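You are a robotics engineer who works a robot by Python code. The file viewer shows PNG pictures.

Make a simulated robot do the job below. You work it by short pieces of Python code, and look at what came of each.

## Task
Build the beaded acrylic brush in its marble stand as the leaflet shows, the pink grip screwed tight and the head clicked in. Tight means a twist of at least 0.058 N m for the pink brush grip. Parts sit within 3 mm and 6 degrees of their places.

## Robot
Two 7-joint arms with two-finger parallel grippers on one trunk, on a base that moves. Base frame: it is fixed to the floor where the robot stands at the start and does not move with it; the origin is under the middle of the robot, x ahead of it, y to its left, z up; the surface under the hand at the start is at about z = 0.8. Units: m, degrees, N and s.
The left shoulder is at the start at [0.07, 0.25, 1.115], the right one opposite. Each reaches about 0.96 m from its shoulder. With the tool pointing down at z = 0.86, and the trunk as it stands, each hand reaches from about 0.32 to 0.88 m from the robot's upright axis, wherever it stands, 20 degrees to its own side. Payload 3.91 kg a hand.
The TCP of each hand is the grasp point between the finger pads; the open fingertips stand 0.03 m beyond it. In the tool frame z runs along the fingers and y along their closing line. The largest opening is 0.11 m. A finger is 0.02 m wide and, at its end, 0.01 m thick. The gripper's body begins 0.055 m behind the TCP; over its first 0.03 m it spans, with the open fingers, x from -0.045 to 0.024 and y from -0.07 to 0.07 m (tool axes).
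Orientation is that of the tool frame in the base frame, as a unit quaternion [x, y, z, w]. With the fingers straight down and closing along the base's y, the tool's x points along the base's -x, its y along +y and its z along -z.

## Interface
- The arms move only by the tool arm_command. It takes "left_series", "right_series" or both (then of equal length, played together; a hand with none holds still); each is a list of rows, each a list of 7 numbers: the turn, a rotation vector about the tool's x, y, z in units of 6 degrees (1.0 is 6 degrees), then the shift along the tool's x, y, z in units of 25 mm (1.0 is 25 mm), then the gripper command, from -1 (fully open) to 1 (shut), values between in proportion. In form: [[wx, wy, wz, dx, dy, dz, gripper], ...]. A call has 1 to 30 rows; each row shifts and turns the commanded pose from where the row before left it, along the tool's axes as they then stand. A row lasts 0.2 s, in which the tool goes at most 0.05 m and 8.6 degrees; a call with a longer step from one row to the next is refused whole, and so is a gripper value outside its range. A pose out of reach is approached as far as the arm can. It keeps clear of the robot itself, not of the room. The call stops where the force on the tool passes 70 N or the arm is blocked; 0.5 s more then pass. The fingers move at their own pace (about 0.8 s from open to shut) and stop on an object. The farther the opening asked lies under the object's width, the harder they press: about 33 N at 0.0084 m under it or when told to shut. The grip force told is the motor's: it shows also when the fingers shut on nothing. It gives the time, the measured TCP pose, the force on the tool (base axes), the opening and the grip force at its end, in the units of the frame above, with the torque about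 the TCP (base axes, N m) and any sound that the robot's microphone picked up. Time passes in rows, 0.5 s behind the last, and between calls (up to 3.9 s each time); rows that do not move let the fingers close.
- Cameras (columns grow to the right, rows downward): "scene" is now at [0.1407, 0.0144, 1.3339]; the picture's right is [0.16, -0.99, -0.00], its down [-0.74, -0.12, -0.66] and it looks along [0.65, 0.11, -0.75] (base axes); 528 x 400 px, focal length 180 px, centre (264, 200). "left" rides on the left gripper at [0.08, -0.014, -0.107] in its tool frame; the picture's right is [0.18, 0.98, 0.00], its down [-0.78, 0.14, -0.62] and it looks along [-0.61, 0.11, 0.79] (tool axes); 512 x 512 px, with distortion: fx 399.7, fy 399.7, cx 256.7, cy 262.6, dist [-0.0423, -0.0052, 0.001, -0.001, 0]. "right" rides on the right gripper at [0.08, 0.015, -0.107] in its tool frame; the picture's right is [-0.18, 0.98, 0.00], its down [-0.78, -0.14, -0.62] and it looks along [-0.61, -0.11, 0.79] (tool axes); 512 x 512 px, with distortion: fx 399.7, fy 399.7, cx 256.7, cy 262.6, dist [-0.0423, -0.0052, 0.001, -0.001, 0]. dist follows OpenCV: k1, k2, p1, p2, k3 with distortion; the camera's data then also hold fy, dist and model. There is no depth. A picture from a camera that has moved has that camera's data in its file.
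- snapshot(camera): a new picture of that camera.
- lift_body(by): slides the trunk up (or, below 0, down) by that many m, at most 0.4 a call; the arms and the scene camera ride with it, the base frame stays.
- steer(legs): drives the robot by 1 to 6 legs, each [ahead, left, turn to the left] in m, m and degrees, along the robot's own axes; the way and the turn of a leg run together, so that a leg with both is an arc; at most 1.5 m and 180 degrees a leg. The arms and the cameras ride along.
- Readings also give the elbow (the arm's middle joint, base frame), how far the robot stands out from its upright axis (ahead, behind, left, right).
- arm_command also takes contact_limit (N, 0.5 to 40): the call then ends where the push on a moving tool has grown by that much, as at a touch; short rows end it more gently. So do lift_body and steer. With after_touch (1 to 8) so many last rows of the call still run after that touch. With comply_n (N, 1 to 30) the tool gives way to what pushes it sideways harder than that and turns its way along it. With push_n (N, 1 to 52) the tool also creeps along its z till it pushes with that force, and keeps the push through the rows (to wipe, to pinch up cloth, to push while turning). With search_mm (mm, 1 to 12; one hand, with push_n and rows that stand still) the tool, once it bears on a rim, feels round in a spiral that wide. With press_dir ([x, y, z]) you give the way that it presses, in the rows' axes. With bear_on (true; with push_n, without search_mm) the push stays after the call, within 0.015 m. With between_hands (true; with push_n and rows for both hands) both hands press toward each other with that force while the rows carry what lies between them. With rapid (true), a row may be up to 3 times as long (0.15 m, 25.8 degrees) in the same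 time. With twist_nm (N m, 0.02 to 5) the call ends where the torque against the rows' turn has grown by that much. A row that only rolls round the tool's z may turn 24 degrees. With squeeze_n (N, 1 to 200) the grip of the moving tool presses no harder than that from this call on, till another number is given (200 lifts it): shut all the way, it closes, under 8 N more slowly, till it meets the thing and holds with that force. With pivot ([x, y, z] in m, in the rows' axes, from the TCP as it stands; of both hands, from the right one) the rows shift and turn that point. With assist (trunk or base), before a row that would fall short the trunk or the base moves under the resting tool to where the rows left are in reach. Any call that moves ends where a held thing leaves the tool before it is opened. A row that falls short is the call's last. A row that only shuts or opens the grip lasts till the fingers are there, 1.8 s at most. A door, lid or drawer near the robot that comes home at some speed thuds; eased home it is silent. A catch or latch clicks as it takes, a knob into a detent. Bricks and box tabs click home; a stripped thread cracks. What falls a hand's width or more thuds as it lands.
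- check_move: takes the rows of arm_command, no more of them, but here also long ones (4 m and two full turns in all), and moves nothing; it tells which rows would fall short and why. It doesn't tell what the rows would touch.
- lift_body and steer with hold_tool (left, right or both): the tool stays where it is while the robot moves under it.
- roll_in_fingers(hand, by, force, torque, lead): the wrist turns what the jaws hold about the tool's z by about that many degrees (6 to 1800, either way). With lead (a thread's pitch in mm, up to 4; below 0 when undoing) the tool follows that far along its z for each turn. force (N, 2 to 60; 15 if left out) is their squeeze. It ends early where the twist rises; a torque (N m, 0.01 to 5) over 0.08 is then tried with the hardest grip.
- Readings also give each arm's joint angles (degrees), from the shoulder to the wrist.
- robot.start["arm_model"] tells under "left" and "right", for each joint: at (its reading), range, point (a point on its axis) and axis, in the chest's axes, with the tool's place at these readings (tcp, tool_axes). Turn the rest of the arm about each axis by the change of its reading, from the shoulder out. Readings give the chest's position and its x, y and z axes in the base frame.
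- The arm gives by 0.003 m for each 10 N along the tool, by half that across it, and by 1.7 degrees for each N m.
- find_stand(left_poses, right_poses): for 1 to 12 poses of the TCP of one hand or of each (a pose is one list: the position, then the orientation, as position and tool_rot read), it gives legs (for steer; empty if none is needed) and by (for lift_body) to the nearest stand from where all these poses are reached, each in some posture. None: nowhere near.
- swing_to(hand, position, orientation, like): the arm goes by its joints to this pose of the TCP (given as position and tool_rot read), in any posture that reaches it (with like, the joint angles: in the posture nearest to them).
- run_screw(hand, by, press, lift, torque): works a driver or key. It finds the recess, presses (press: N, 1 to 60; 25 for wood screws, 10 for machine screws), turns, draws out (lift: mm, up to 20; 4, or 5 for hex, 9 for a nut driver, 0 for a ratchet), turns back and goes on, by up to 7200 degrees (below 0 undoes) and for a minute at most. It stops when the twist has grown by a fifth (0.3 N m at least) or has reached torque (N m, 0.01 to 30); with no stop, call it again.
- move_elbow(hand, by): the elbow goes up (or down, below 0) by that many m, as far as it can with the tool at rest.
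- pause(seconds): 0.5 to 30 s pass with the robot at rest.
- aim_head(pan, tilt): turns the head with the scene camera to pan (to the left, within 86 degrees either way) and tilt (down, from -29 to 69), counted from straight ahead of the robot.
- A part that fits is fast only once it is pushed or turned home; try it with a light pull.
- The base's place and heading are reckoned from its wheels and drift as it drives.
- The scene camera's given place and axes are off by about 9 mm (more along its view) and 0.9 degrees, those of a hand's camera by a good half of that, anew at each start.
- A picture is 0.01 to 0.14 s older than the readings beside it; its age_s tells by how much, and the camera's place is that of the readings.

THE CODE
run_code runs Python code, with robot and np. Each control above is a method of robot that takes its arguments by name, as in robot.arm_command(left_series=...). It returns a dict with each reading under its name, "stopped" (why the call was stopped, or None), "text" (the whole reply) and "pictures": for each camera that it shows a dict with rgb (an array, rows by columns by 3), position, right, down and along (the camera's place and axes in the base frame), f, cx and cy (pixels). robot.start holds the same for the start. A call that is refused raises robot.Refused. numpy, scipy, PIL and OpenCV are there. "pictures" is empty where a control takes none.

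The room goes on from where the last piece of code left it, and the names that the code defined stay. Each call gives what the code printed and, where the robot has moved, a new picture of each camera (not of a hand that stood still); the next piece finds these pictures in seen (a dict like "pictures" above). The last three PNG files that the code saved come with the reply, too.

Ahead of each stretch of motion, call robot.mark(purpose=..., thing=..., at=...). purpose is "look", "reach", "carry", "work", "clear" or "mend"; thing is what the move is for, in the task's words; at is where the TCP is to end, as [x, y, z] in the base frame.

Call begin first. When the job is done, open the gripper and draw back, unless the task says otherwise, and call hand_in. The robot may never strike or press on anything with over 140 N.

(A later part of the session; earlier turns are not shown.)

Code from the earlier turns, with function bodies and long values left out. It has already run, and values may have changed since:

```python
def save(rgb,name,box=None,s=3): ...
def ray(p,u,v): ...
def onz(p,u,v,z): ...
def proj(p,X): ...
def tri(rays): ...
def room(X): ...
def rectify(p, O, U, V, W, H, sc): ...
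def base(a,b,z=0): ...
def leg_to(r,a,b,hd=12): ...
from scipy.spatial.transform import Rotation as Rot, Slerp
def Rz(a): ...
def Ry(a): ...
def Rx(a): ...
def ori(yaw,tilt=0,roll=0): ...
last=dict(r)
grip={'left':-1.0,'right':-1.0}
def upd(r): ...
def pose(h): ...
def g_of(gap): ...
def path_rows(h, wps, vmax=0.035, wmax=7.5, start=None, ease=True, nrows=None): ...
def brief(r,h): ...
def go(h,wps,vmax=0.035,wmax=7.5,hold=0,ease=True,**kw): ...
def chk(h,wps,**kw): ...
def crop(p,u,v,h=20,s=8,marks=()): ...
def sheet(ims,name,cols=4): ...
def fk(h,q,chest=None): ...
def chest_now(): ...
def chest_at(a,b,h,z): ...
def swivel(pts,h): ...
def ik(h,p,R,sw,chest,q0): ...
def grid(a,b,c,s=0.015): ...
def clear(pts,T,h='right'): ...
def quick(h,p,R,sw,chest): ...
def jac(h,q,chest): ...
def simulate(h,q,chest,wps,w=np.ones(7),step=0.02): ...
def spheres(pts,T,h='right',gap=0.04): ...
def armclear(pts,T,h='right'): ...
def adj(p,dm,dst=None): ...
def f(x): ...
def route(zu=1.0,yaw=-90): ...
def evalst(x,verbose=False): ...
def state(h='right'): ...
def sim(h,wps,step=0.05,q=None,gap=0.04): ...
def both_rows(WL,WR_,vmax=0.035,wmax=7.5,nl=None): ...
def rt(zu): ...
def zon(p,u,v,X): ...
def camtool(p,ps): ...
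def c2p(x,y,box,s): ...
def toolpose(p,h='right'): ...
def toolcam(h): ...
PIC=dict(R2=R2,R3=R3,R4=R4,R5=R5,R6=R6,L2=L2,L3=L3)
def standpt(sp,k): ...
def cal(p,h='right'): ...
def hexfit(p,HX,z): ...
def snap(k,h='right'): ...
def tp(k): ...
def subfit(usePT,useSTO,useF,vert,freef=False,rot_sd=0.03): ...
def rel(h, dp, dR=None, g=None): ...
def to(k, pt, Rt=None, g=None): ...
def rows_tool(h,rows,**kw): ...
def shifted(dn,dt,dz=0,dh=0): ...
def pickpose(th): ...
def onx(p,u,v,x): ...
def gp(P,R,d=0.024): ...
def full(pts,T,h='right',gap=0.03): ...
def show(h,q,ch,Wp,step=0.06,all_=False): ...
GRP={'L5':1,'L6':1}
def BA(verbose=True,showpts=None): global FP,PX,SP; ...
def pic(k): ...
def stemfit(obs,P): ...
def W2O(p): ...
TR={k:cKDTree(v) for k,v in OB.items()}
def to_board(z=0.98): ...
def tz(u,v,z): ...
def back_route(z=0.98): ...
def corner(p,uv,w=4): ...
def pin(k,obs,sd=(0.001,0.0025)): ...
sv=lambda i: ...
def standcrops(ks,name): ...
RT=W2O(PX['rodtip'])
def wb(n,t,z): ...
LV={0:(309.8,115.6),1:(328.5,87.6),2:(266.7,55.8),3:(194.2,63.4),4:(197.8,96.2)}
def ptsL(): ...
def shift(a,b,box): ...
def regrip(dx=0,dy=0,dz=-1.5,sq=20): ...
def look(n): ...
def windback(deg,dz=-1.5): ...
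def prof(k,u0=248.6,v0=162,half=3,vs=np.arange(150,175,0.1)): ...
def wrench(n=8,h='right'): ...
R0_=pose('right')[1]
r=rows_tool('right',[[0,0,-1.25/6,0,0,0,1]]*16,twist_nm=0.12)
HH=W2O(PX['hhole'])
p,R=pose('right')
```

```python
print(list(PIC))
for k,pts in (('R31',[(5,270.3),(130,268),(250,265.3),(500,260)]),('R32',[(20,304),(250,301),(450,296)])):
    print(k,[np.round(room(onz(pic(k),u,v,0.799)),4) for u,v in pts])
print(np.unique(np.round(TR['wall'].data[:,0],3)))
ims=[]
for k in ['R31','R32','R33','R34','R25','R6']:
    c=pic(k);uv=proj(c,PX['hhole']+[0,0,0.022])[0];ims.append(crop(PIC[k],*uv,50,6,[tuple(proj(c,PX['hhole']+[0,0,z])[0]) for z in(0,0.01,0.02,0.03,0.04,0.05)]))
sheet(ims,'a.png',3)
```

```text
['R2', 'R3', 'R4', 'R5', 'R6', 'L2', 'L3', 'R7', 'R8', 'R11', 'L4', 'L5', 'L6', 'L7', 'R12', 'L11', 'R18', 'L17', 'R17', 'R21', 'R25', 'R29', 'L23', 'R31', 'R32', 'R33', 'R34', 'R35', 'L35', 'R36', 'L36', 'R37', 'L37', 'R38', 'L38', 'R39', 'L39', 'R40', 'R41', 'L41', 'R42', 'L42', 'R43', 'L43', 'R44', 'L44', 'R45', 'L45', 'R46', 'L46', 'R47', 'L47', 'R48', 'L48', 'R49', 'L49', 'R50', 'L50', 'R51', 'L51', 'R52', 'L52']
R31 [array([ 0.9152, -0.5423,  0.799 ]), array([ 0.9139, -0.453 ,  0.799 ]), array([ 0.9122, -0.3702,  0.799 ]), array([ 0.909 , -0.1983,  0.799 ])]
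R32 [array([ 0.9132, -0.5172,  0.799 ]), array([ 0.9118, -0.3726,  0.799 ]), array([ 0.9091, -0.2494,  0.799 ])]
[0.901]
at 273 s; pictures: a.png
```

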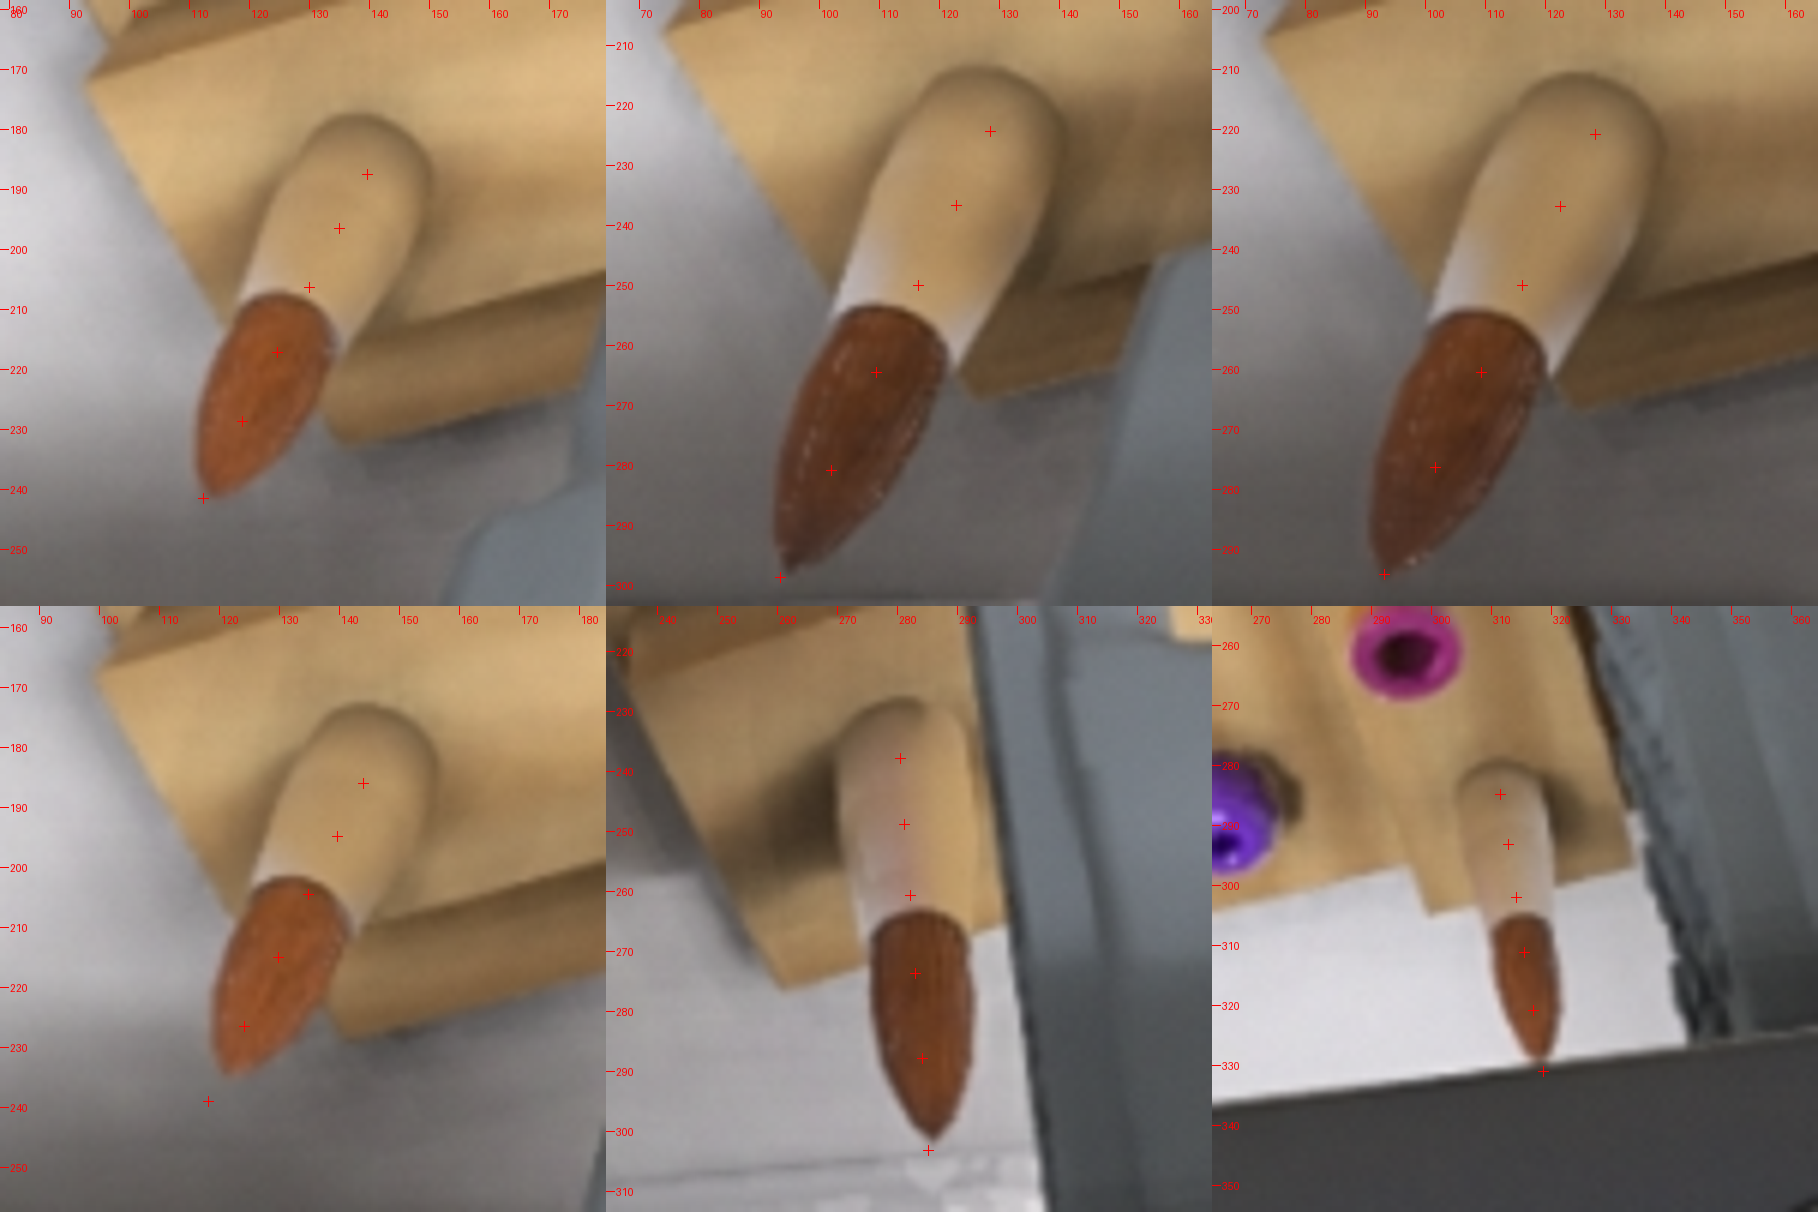

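```python
p,R=pose('right');gH=g_of(0.028);RH=ori(10,4)
def tcp_for(axis_xy,z_tip,Rr): # TCP so that tool point (0,0,0.026) lies on the upright axis, fingertips at z_tip
    q=np.r_[axis_xy,z_tip+0.004];return q-Rr@np.array([0,0,0.026])
Ph=tcp_for(HH[:2],0.862,RH)
Wh=[(np.r_[p[:2],0.988],ori(-28),gH),(wb(0.66,0.135,0.99),ori(0),gH),(wb(0.745,0.075,0.98),ori(10),gH),(wb(0.78,-0.03,0.98),ori(10),gH),(wb(0.785,-0.25,0.975),ori(10),gH),(wb(0.81,-0.39,0.95),ori(10,3),gH),(Ph+[0,0,0.024],RH,gH),(Ph,RH,gH)]
show('right',last['right_joint angles'],chest_now(),[(w[0],w[1]) for w in Wh]+[(Ph-[0,0,0.035],RH)])
robot.mark(purpose='clear',thing='pink grip',at=[float(v) for v in Wh[0][0]])
r=rows_tool('right',[[0,0,0,0,0,0,gH]])
robot.mark(purpose='reach',thing='brush head',at=[float(v) for v in Ph-[0,0,0.035]])
print(len(path_rows('right',Wh,0.035,7.5)))
if r['right_finger_gap']>0.024:
    r=go('right',Wh,vmax=0.035)
    p=snap('R53');GRP['R53']=2;l=snap('L53','left');GRP['L53']=2
    print(toolpose(p,'right'))
    sheet([crop(p,256,215,60,7),crop(l,246,180,100,4)],'a.png',2)
```

```text
[0.47 0.17 0.99] [ 82.  10. -91.  71. -97.  85. -41.] -2 [ 0.58 -0.18  1.21] {'leaf': 90, 'shelf': 121, 'wall': 260, 'brk': 236, 'table': 230}
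   [0.66 0.14 0.99] [ 83.  17. -91.  54. -94.  84. -93.] -1 [ 0.61 -0.22  1.22] {'leaf': 78, 'shelf': 103, 'wall': 182, 'brk': 127, 'table': 230}
   [0.74 0.08 0.98] [  82.   25.  -91.   53.  -93.   82. -113.] 1 [ 0.64 -0.27  1.22] {'leaf': 80, 'shelf': 100, 'wall': 97, 'brk': 116, 'table': 226}
   [ 0.78 -0.02  0.98] [  82.   41.  -91.   69.  -93.   81. -113.] 2 [ 0.68 -0.37  1.23] {'leaf': 51, 'shelf': 90, 'wall': 61, 'brk': 144, 'table': 230}
   [ 0.78 -0.24  0.98] [  80.   71.  -94.   95.  -94.   78. -116.] 7 [ 0.66 -0.58  1.25] {'leaf': 56, 'shelf': 74, 'wall': 55, 'brk': 166, 'table': 232}
   [ 0.81 -0.38  0.95] [  78.   87.  -97.   98.  -96.   69. -128.] 13 [ 0.61 -0.68  1.26] {'leaf': 65, 'shelf': 66, 'wall': 39, 'brk': 108, 'table': 218}
   [ 0.84 -0.42  0.92] [  76.   87. -101.   92.  -95.   63. -134.] 18 [ 0.61 -0.68  1.26] {'leaf': 90, 'shelf': 69, 'wall': 13, 'brk': 109, 'table': 199}
   [ 0.84 -0.42  0.89] [  75.   85. -103.   90.  -95.   59. -134.] 20 [ 0.62 -0.67  1.26] {'leaf': 88, 'shelf': 71, 'wall': 13, 'brk': 114, 'table': 175}
   [ 0.84 -0.42  0.86] [  73.   83. -106.   87.  -94.   54. -134.] 24 [ 0.63 -0.66  1.25] {'leaf': 88, 'shelf': 76, 'wall': 13, 'brk': 123, 'table': 141}
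right stopped: None | room [0.4721 0.167  0.9426] | zaxis [-0.0071 -0.0122 -0.9999] yaxis [ 0.5287  0.8487 -0.0141] | F [0.0, -0.4, -0.2] M [0.0, 0.01, 0.01] gap 0.0277 gf 0.1 
  joints [79.1, 9.2, -93.8, 69.4, -97.8, 81.6, -38.1] elbow [ 0.5789 -0.184   1.1962]
   left_mean force [0.07, -0.12, 0.5]
   right_mean force [-0.11, 0.07, 0.23]
   right joints allow a turn about the tool's z of [210.0, -130.0]
27
right stopped: None | room [ 0.8392 -0.4134  0.8922] | zaxis [ 0.0702  0.017  -0.9974] yaxis [-0.1806  0.9836  0.0041] | F [-0.5, 0.2, 0.4] M [0.02, 0.02, 0.02] gap 0.0277 gf 0.1 
  joints [66.9, 85.7, -93.9, 91.1, -95.6, 59.9, -133.9] elbow [ 0.6165 -0.6766  1.2526]
   right joints allow a turn about the tool's z of [300.0, -30.0]
(array([ 0.907 , -0.2304,  0.8925]), array([[-0.9224, -0.3805,  0.0658],
       [-0.3794,  0.9248,  0.0289],
       [-0.0719,  0.0017, -0.9974]]))
at 281 s; pictures: scene, right, a.png
```

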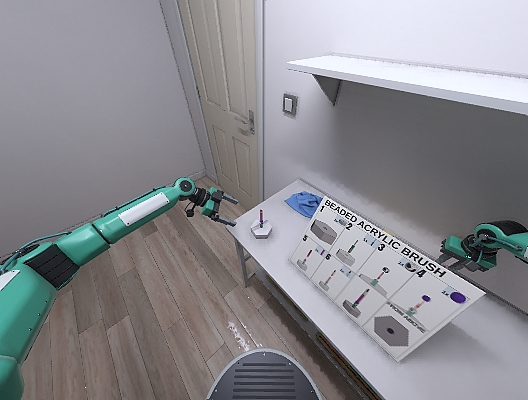

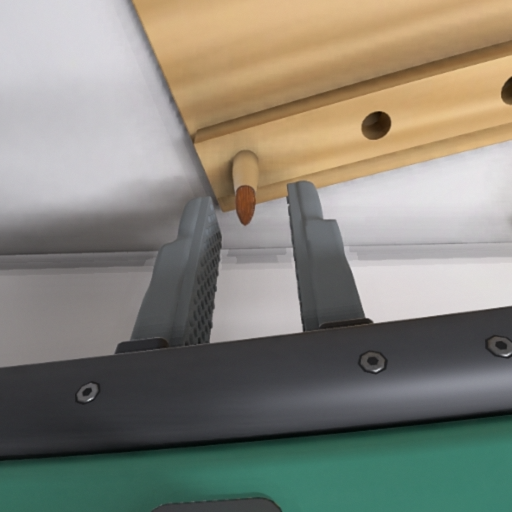

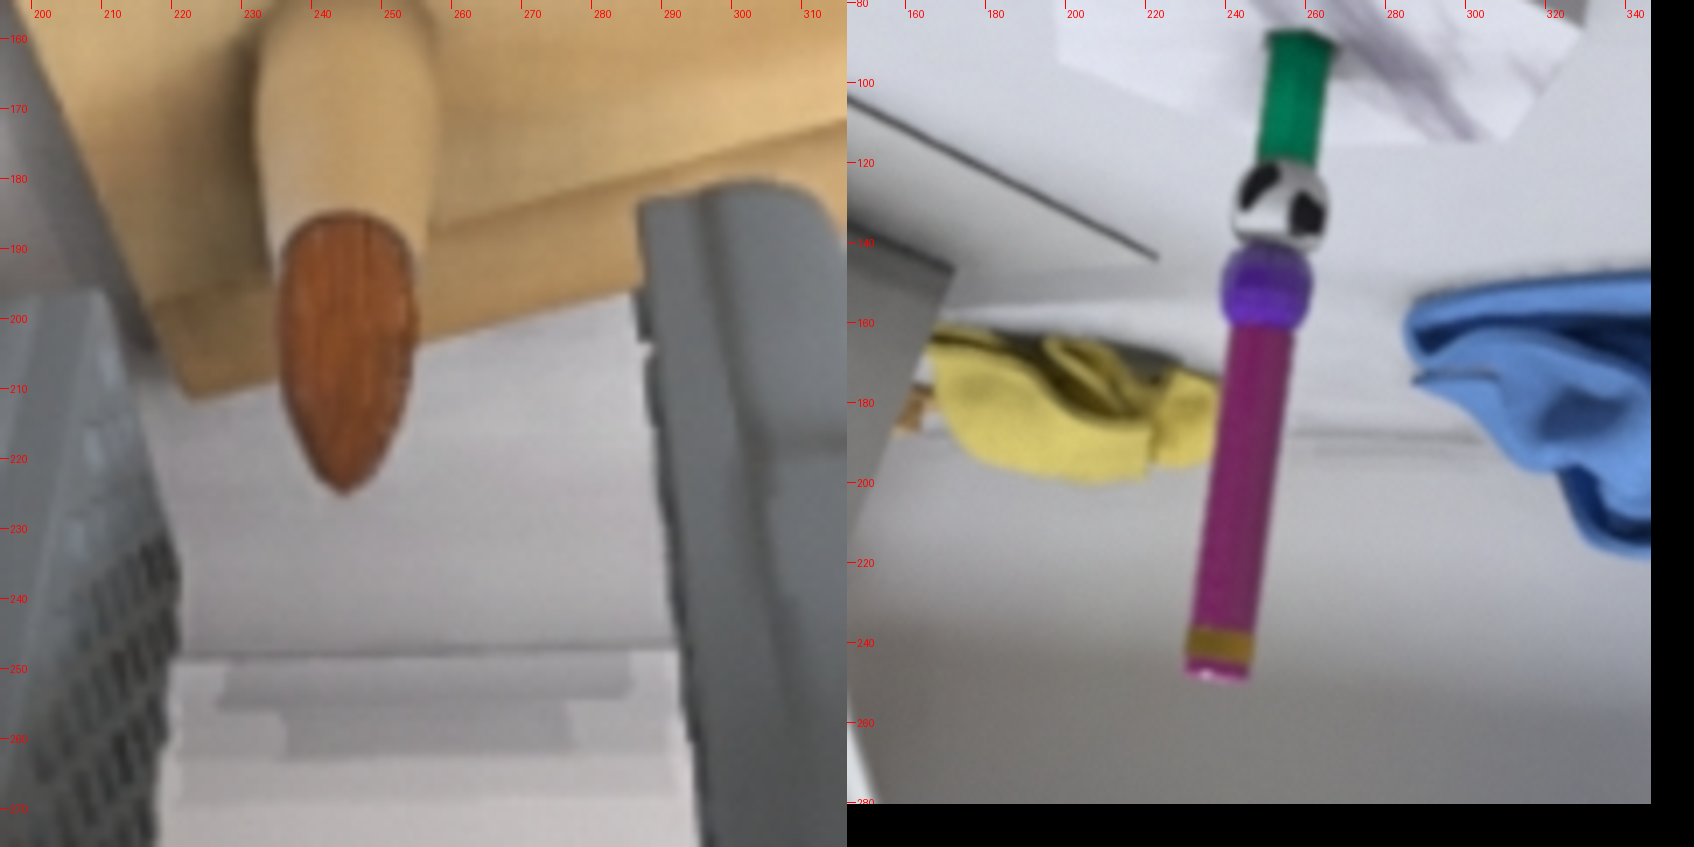

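```python
c=pic('R53');ims=[]
for nm in ('ghole','blk3','hhole','htip'):
    uv=proj(c,PX[nm])[0];print(nm,uv);ims.append(crop(PIC['R53'],*uv,20,11,[tuple(uv)]))
sheet(ims,'a.png',4)
sheet([crop(PIC['R34'],253,149,20,11),crop(PIC['R34'],372,117,20,11),crop(PIC['R34'],100,167,20,11),crop(PIC['R34'],120,233,20,11)],'b.png',4)
```

```text
ghole [374.3103 125.9322]
blk3 [191.935  143.5273]
hhole [243.9012 161.7677]
htip [242.8682 224.3815]
at 281 s; pictures: a.png, b.png
```

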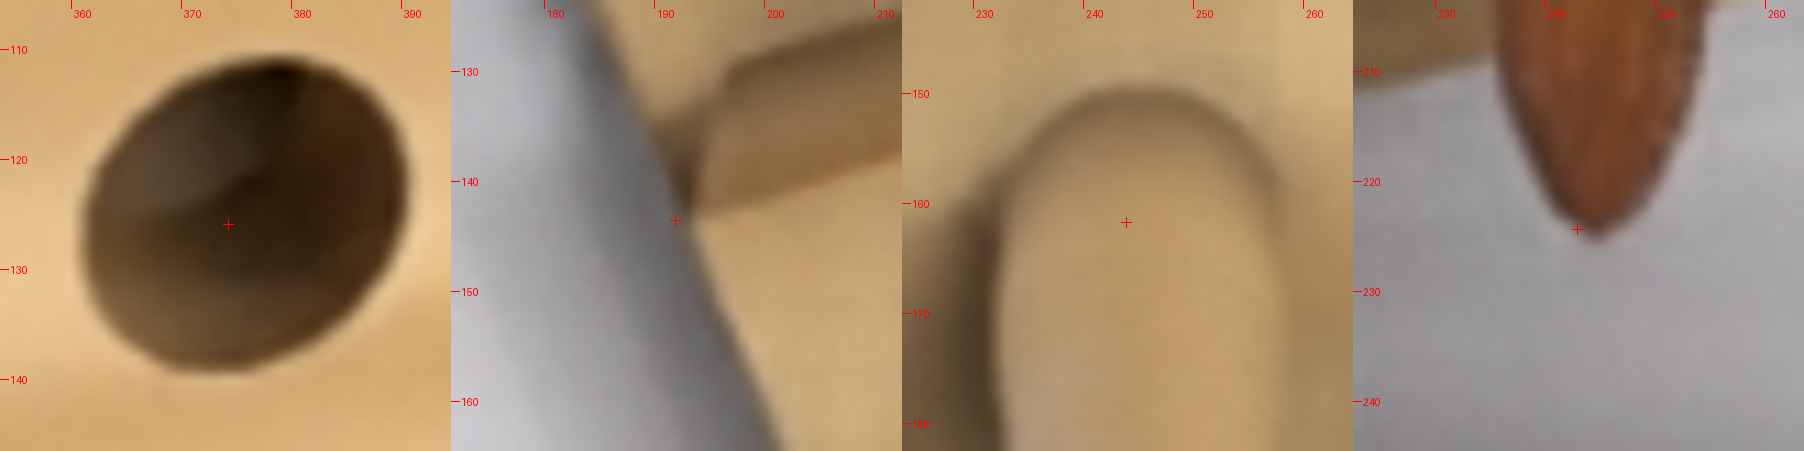

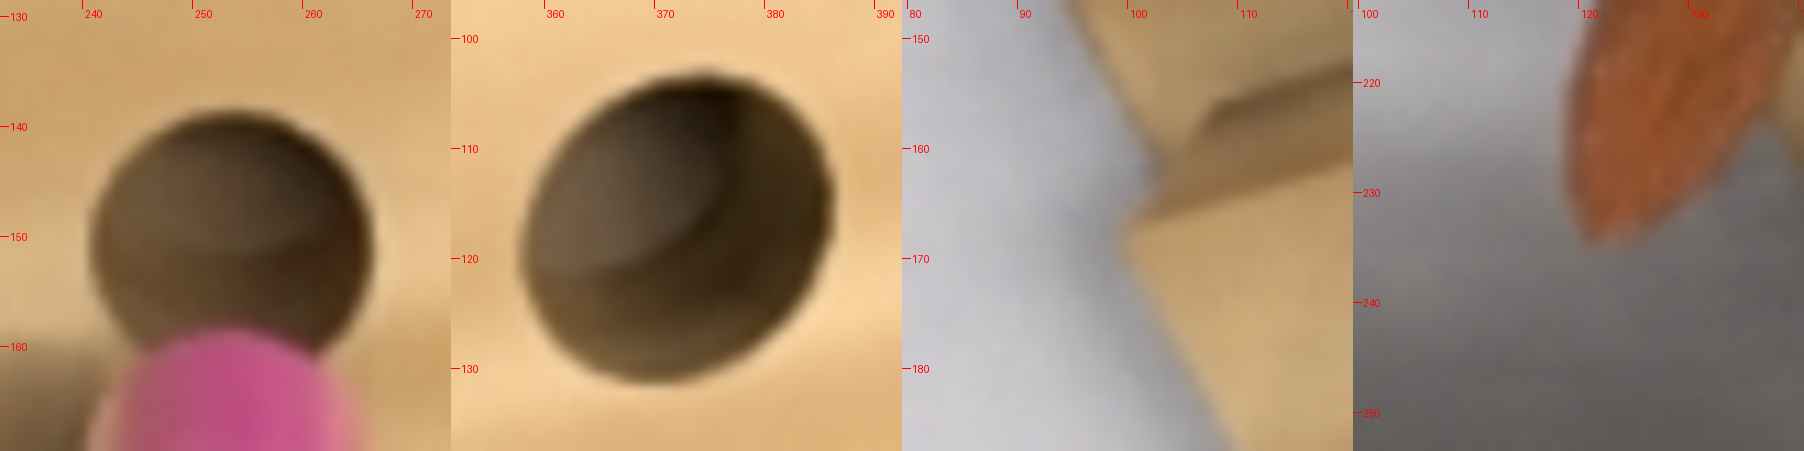

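```python
c=pin('R53',[(PX['ghole'],np.array((375.8,125.0))),(PX['blk3'],np.array((193.2,143.3))),(PX['htip'],np.array((244.6,225.0)))])
P,R=tp('R53');print(room(P),R[:,2])
hb=onz(c,245.0,160.3,0.8232);print('base',room(hb),'tip',room(PX['htip']),'hole',room(PX['hhole']), 'pred row', room(2*PX['ghole']-PX['shole']))
# width of the ferrule
for (u0,u1,v) in ((232.3,257.8,162),(232.0,258.3,174),(233.6,256.4,190)):
    a=ray(c,(u0+u1)/2,v);
    zs=np.linspace(0.82,0.87,101);d=[np.linalg.norm(onz(c,(u0+u1)/2,v,z)[:2]-hb[:2]) for z in zs];z=zs[np.argmin(d)]
    print(v,round(z,4),np.linalg.norm(onz(c,u0,v,z)-onz(c,u1,v,z))*1000)
AX=(hb[:2]+PX['hhole'][:2]+(2*PX['ghole']-PX['shole'])[:2])/3
tgt=tcp_for(AX,0.8232+0.0035,R);print('move',R.T@(tgt-P)*1000,room(tgt))
```

```text
R53 pin [-0.5 -0.2  0.5] [-0.06 -0.04  0.09] res [ 0.2  0.5 -0.1  0.1 -0.1 -0.5]
[ 0.8394 -0.4239  0.8921] [ 0.0669  0.029  -0.9973]
base [ 0.8398 -0.4267  0.8232] tip [ 0.8398 -0.4263  0.873 ] hole [ 0.8403 -0.4266  0.8236] pred row [ 0.8399 -0.4265  0.8231]
162 0.825 11.670724388753886
174 0.836 11.488883835708391
190 0.849 9.403731375932871
move [ 4.3472 -2.845  35.2152] [ 0.8381 -0.427   0.8566]
at 281 s; pictures: none, as the robot has not moved
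```

```python
d=tgt-P
p0,R0r=pose('right')
r=go('right',[(p0+np.r_[d[:2],-0.008],R0r,gH),(p0+d,R0r,g_of(0.022))],vmax=0.011)
p=snap('R54');GRP['R54']=2
print(toolpose(p,'right'))
c=pic('R54');ims=[]
for nm in ('ghole','blk3','hhole','htip'):
    uv=proj(c,PX[nm])[0];print(nm,uv);ims.append(crop(PIC['R54'],*uv,20,11,[tuple(uv)]))
sheet(ims,'a.png',4)
sheet([crop(p,252,240,70,7)],'b.png')
```

```text
right stopped: None | room [ 0.8391 -0.4195  0.8557] | zaxis [ 0.0703  0.0229 -0.9973] yaxis [-0.1785  0.9839  0.01  ] | F [0.0, 0.0, -0.3] M [0.0, -0.04, -0.03] gap 0.0263 gf 0.1 
  joints [65.5, 83.6, -97.9, 88.1, -95.1, 54.2, -134.3] elbow [ 0.6216 -0.6653  1.2457]
   right joints allow a turn about the tool's z of [300.0, -30.0]
(array([ 0.9071, -0.2363,  0.8568]), array([[-0.9238, -0.3774,  0.0641],
       [-0.3758,  0.926 ,  0.0358],
       [-0.0728,  0.009 , -0.9973]]))
ghole [410.271  166.8702]
blk3 [196.1793 187.7115]
hhole [256.7236 207.0777]
htip [260.5838 297.2047]
at 282 s; pictures: scene, right, a.png, b.png
```

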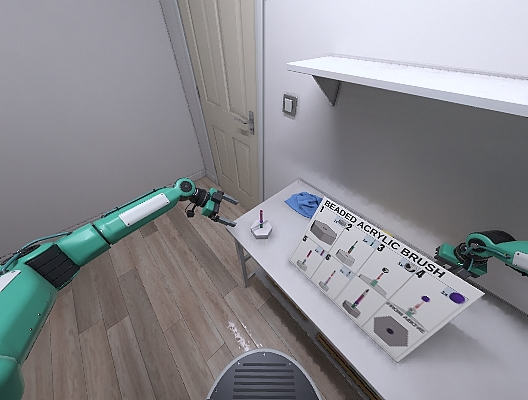

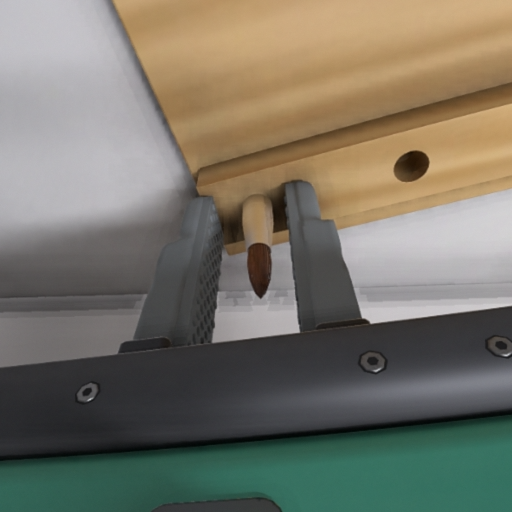

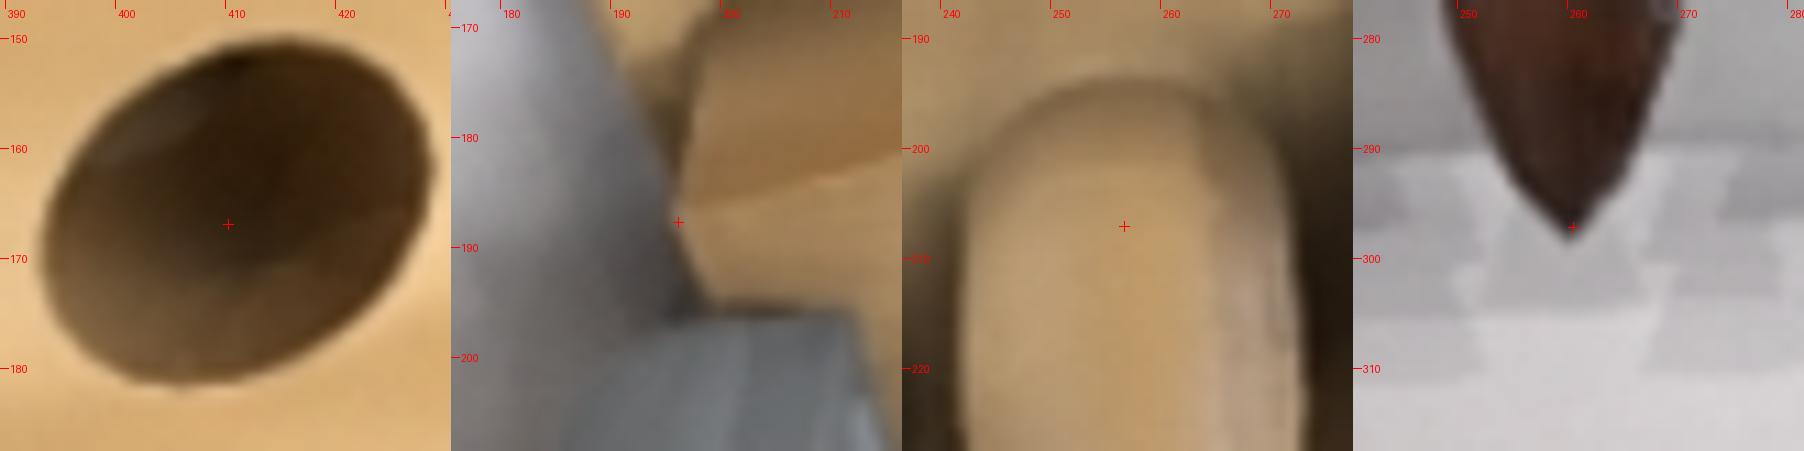

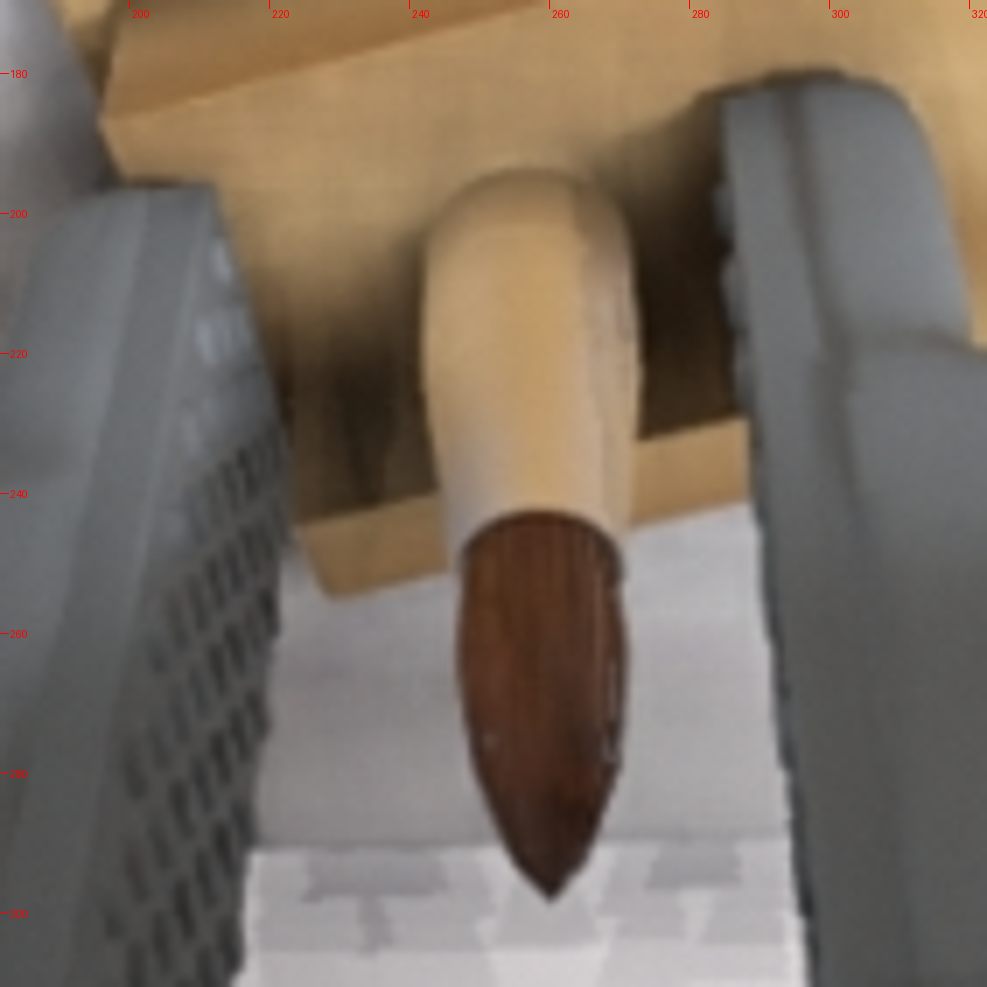

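```python
c=pin('R54',[(PX['ghole'],np.array((411.0,165.8))),(PX['blk3'],np.array((195.6,186.8))),(PX['htip'],np.array((260.2,298.3))),(np.r_[AX,0.8232],np.array((257.0,205.5)))])
P,R=tp('R54');print(room(P),R[:,2])
for z in (0.8232,0.83,0.85,0.873): print(z,R.T@(np.r_[AX,z]-P)*1000)
print('tip corners z',[(P+R@np.array([x,y,0.0302]))[2] for x in(-.01,.01) for y in (-.006,.006)])
```

```text
R54 pin [ 0.1 -0.2  1.1] [-0.08 -0.02  0.02] res [ 0.3  0.3 -0.1  0.4  0.2 -0.6 -0.5  0.1]
[ 0.8387 -0.429   0.8559] [ 0.0657  0.0355 -0.9972]
0.8232 [ 0.7566  1.849  32.7945]
0.83 [ 0.2525  1.9077 26.0135]
0.85 [-1.2302  2.0805  6.0693]
0.873 [ -2.9353   2.2791 -16.8666]
tip corners z [np.float64(0.8265169229520642), np.float64(0.8266205740351955), np.float64(0.8250342301615802), np.float64(0.8251378812447114)]
at 282 s; pictures: none, as the robot has not moved
```

```python
g=grip['right']
r=rows_tool('right',[[0.4/6,0,0,0.2/25,1.8/25,-0.7/25,g],[0,0,0,0,0,0,g_of(0.018)],[0,0,0,0,0,0,1],[0,0,0,0,0,0,1],[0,0,0,0,0,0,1]],squeeze_n=28)
p=snap('R55');GRP['R55']=2
print(toolpose(p,'right'))
sheet([crop(p,252,240,70,7),crop(p,408,166,25,10)],'b.png')
```

```text
right stopped: None | room [ 0.8377 -0.4173  0.8575] | zaxis [ 0.0681  0.009  -0.9976] yaxis [-0.178   0.984  -0.0033] | F [-0.7, 0.5, -0.3] M [-0.01, -0.02, 0.01] gap 0.01 gf 24.6 
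  joints [65.6, 83.3, -97.8, 88.2, -95.9, 55.1, -133.5] elbow [ 0.6248 -0.6622  1.2469]
   left_mean force [0.08, 0.14, -0.33]
   right_mean force [-0.07, -0.07, 0.26]
   right joints allow a turn about the tool's z of [300.0, -30.0]
(array([ 0.9068, -0.2336,  0.8565]), array([[-0.923 , -0.3786,  0.0684],
       [-0.3781,  0.9255,  0.0209],
       [-0.0712, -0.0066, -0.9974]]))
at 284 s; pictures: scene, right, b.png
```

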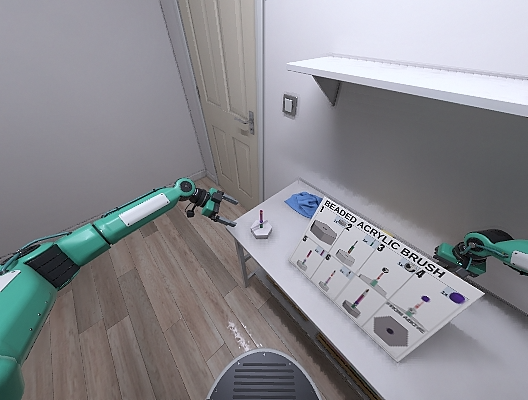

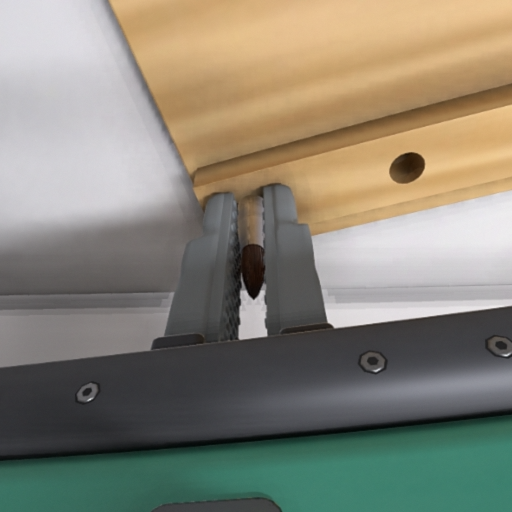

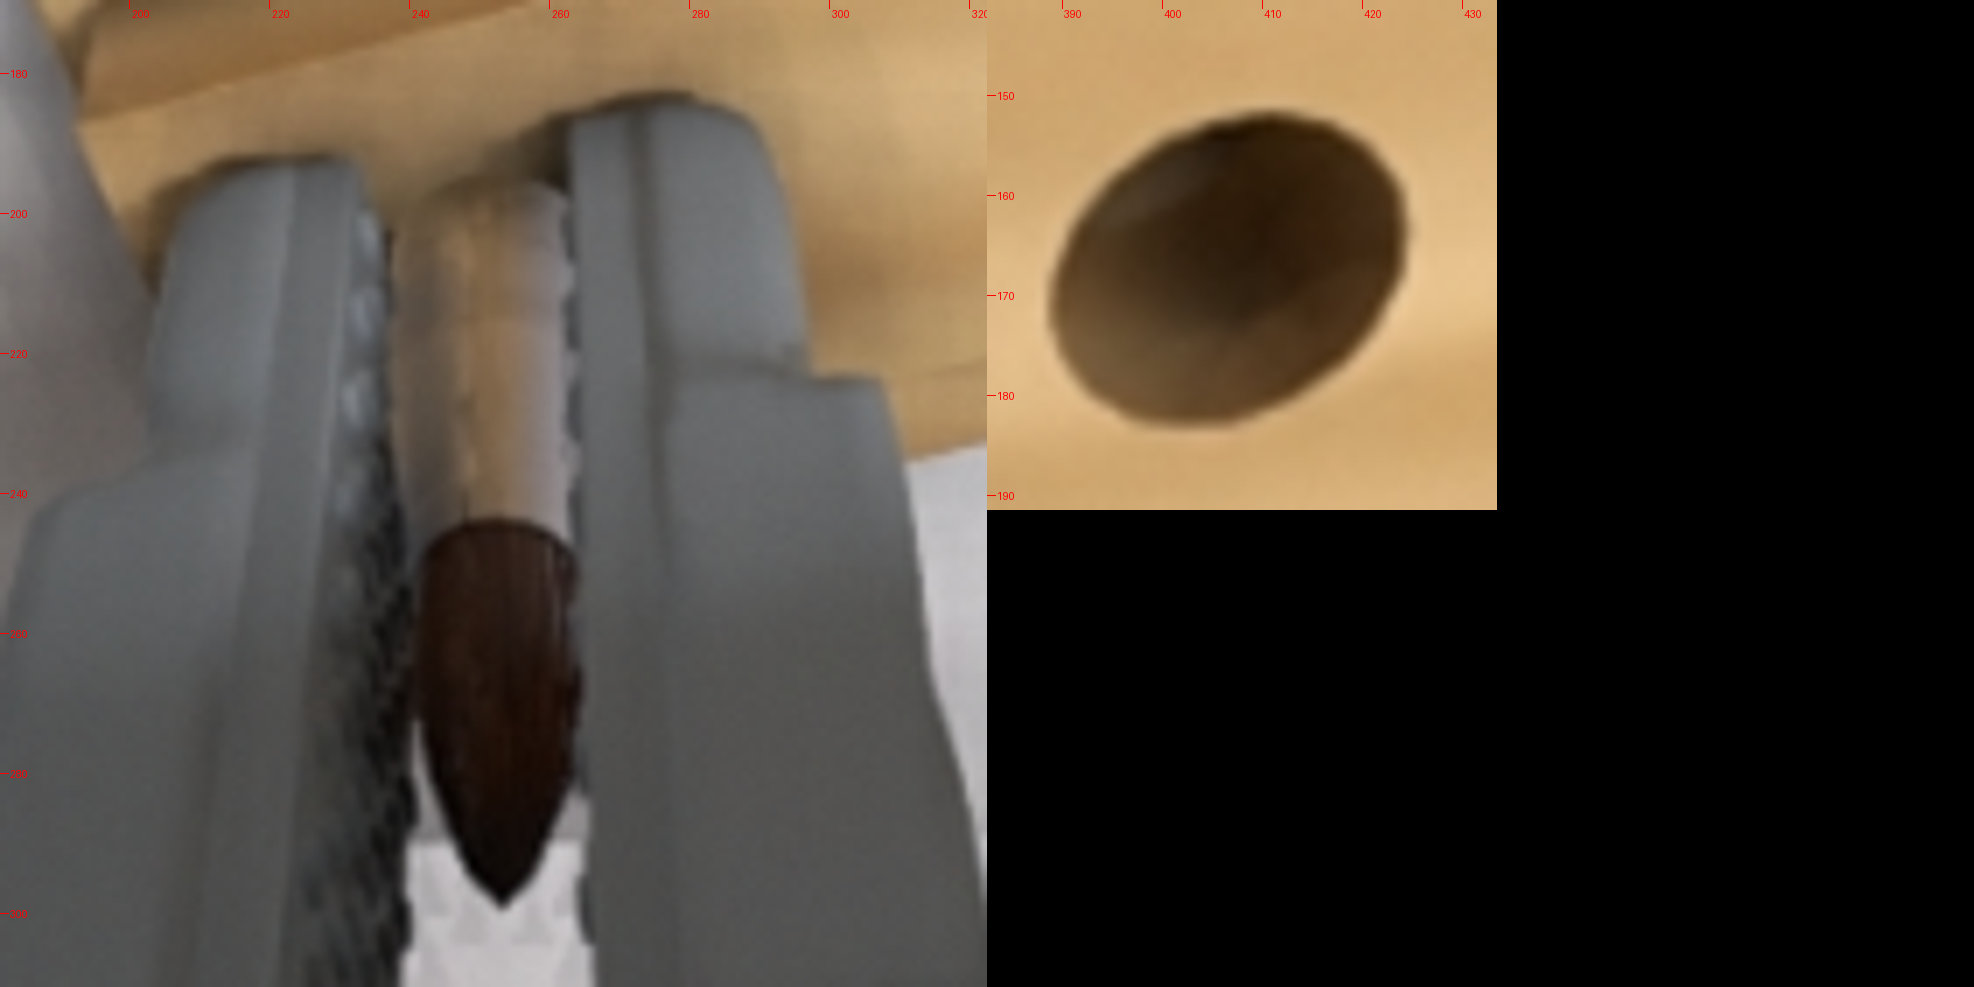

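```python
robot.mark(purpose='carry',thing='brush head',at=[float(v) for v in RT+[0,0,0.08]])
r=go('right',[rel('right',np.array([0,0,0.034]))],vmax=0.01)
p=snap('R56');GRP['R56']=2
print(toolpose(p,'right'))
sheet([crop(p,252,220,85,6)],'b.png')
```

```text
right stopped: None | room [ 0.8382 -0.4171  0.8906] | zaxis [ 0.07    0.0069 -0.9975] yaxis [-0.1779  0.984  -0.0057] | F [-0.7, 0.1, 0.3] M [0.0, 0.03, 0.0] gap 0.01 gf 24.8 
  joints [67.5, 85.6, -95.4, 90.9, -95.9, 59.5, -133.7] elbow [ 0.6159 -0.673   1.2528]
   right joints allow a turn about the tool's z of [300.0, -30.0]
(array([ 0.9062, -0.2335,  0.8886]), array([[-0.9233, -0.3784,  0.066 ],
       [-0.3778,  0.9256,  0.0217],
       [-0.0693, -0.0049, -0.9976]]))
at 285 s; pictures: scene, right, b.png
```

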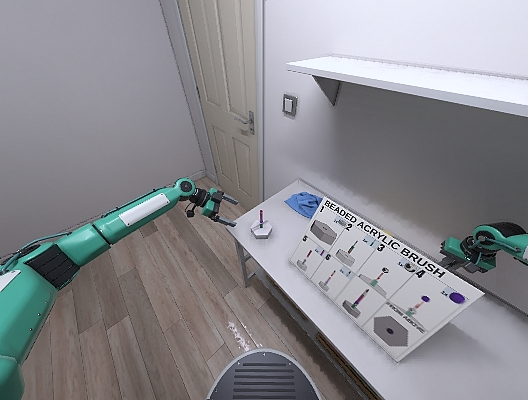

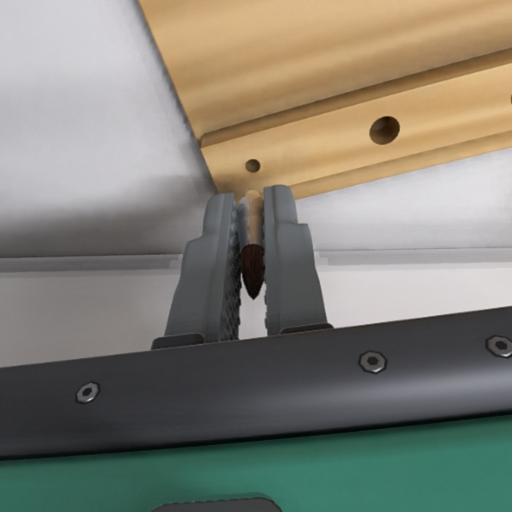

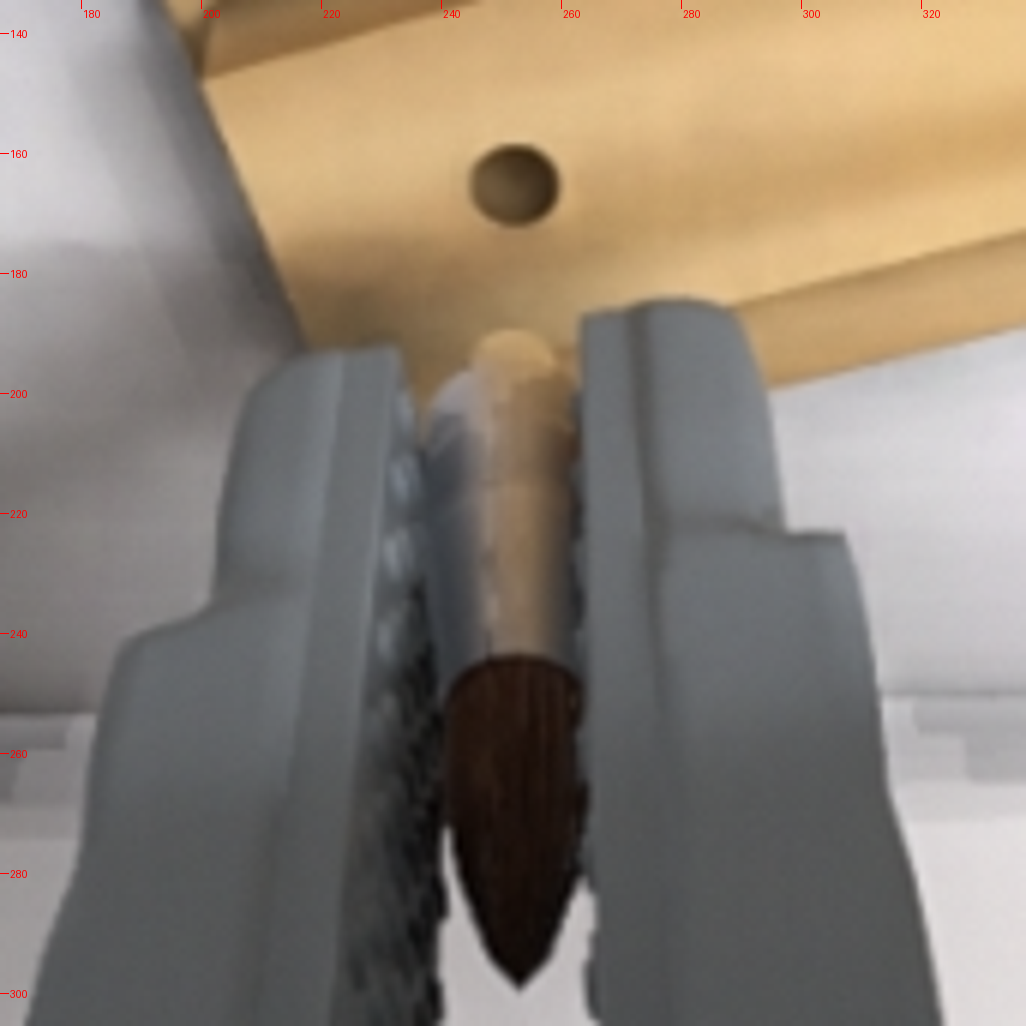

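```python
for z in (0.039,0.041,0.043): print(z,tz(252.3,189.3,z))
pl=pin('L53',[(sv(i),np.array(uv)+shift(PIC['L35'],PIC['L53'],(180,45,340,110))[:2]) for i,uv in LV.items()])
print([ (z,np.round(proj(pl,np.r_[PX['rodtip'][:2],z])[0],1)) for z in (0.939,0.941,0.943)])
RS=ori(50,4);peg=np.array([0.0014,0,0.042])
Pf=np.r_[RT[:2],0.941+0.012]-RS@peg
Wc=[(wb(0.81,-0.37,0.95),ori(10,4),None),(wb(0.785,-0.25,0.975),ori(10,4),None),(wb(0.782,-0.03,0.985),ori(10,4),None),(wb(0.745,0.078,0.99),ori(10,4),None),(wb(0.66,0.135,1.0),ori(24,4),None),(Pf+base(0.04,0,0.008),ori(45,4),None),(Pf,RS,None)]
show('right',last['right_joint angles'],chest_now(),[(w[0],w[1]) for w in Wc])
print(len(path_rows('right',Wc,0.03,7.5)),room(Pf))
```

```text
0.039 [ 4.9185  0.8521 39.    ]
0.041 [ 3.9049  0.6368 41.    ]
0.043 [ 2.8913  0.4215 43.    ]
L53 pin [ 0.8  0.1 -0.2] [0.01 0.03 0.07] res [ 0.3  0.  -0.4  0.2  0.5 -0.1 -0.1  0.1 -0.2 -0.2]
[(0.939, array([237.7, 246. ])), (0.941, array([237.3, 248.9])), (0.943, array([236.9, 251.8]))]
   [ 0.81 -0.36  0.95] [  71.   84.  -90.   98.  -98.   70. -125.] 11 [ 0.62 -0.67  1.26] {'leaf': 73, 'shelf': 69, 'wall': 29, 'brk': 112, 'table': 198}
   [ 0.78 -0.24  0.97] [  73.   71.  -86.   98. -101.   78. -114.] 4 [ 0.66 -0.59  1.23] {'leaf': 51, 'shelf': 74, 'wall': 51, 'brk': 127, 'table': 222}
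   [ 0.78 -0.02  0.99] [  77.   41.  -84.   71. -102.   84. -111.] -4 [ 0.68 -0.38  1.21] {'leaf': 49, 'shelf': 92, 'wall': 69, 'brk': 184, 'table': 233}
   [0.74 0.09 0.99] [  79.   25.  -83.   55. -103.   85. -110.] -6 [ 0.64 -0.27  1.21] {'leaf': 46, 'shelf': 109, 'wall': 91, 'brk': 115, 'table': 235}
   [0.66 0.14 1.  ] [  80.   18.  -84.   58. -103.   86. -115.] -7 [ 0.62 -0.23  1.21] {'leaf': 80, 'shelf': 113, 'wall': 129, 'brk': 116, 'table': 235}
   [0.51 0.16 1.  ] [  79.   13.  -86.   72. -104.   87. -117.] -7 [ 0.59 -0.2   1.2 ] {'leaf': 78, 'shelf': 117, 'wall': 213, 'brk': 141, 'table': 243}
   [0.47 0.16 0.99] [  79.   11.  -87.   75. -104.   86. -117.] -7 [ 0.59 -0.19  1.2 ] {'leaf': 75, 'shelf': 130, 'wall': 254, 'brk': 224, 'table': 237}
29 [0.4699 0.1649 0.995 ]
at 285 s; pictures: none, as the robot has not moved
```

```python
r=go('right',Wc,vmax=0.03)
p=snap('R57');GRP['R57']=2
l=snap('L57','left');GRP['L57']=2
print(toolpose(p,'right'))
sheet([crop(p,253,190,50,9),crop(l,236,262,50,9)],'a.png',2)
standcrops(['R57','L57'],'b.png')
```

```text
right stopped: None | room [0.4725 0.1644 0.9959] | zaxis [ 0.0475  0.0523 -0.9975] yaxis [-0.766   0.6428 -0.0028] | F [-0.7, -0.1, -0.1] M [-0.02, 0.01, 0.0] gap 0.0098 gf 24.3 
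  joints [82.2, 11.9, -90.0, 76.7, -100.9, 84.9, -115.7] elbow [ 0.5941 -0.1946  1.2128]
   right joints allow a turn about the tool's z of [310.0, -50.0]
(array([0.4279, 0.2593, 0.9968]), array([[-0.4701, -0.8819,  0.0351],
       [-0.8798,  0.4714,  0.0617],
       [-0.071 , -0.0018, -0.9975]]))
at 292 s; pictures: scene, right, a.png, b.png
```

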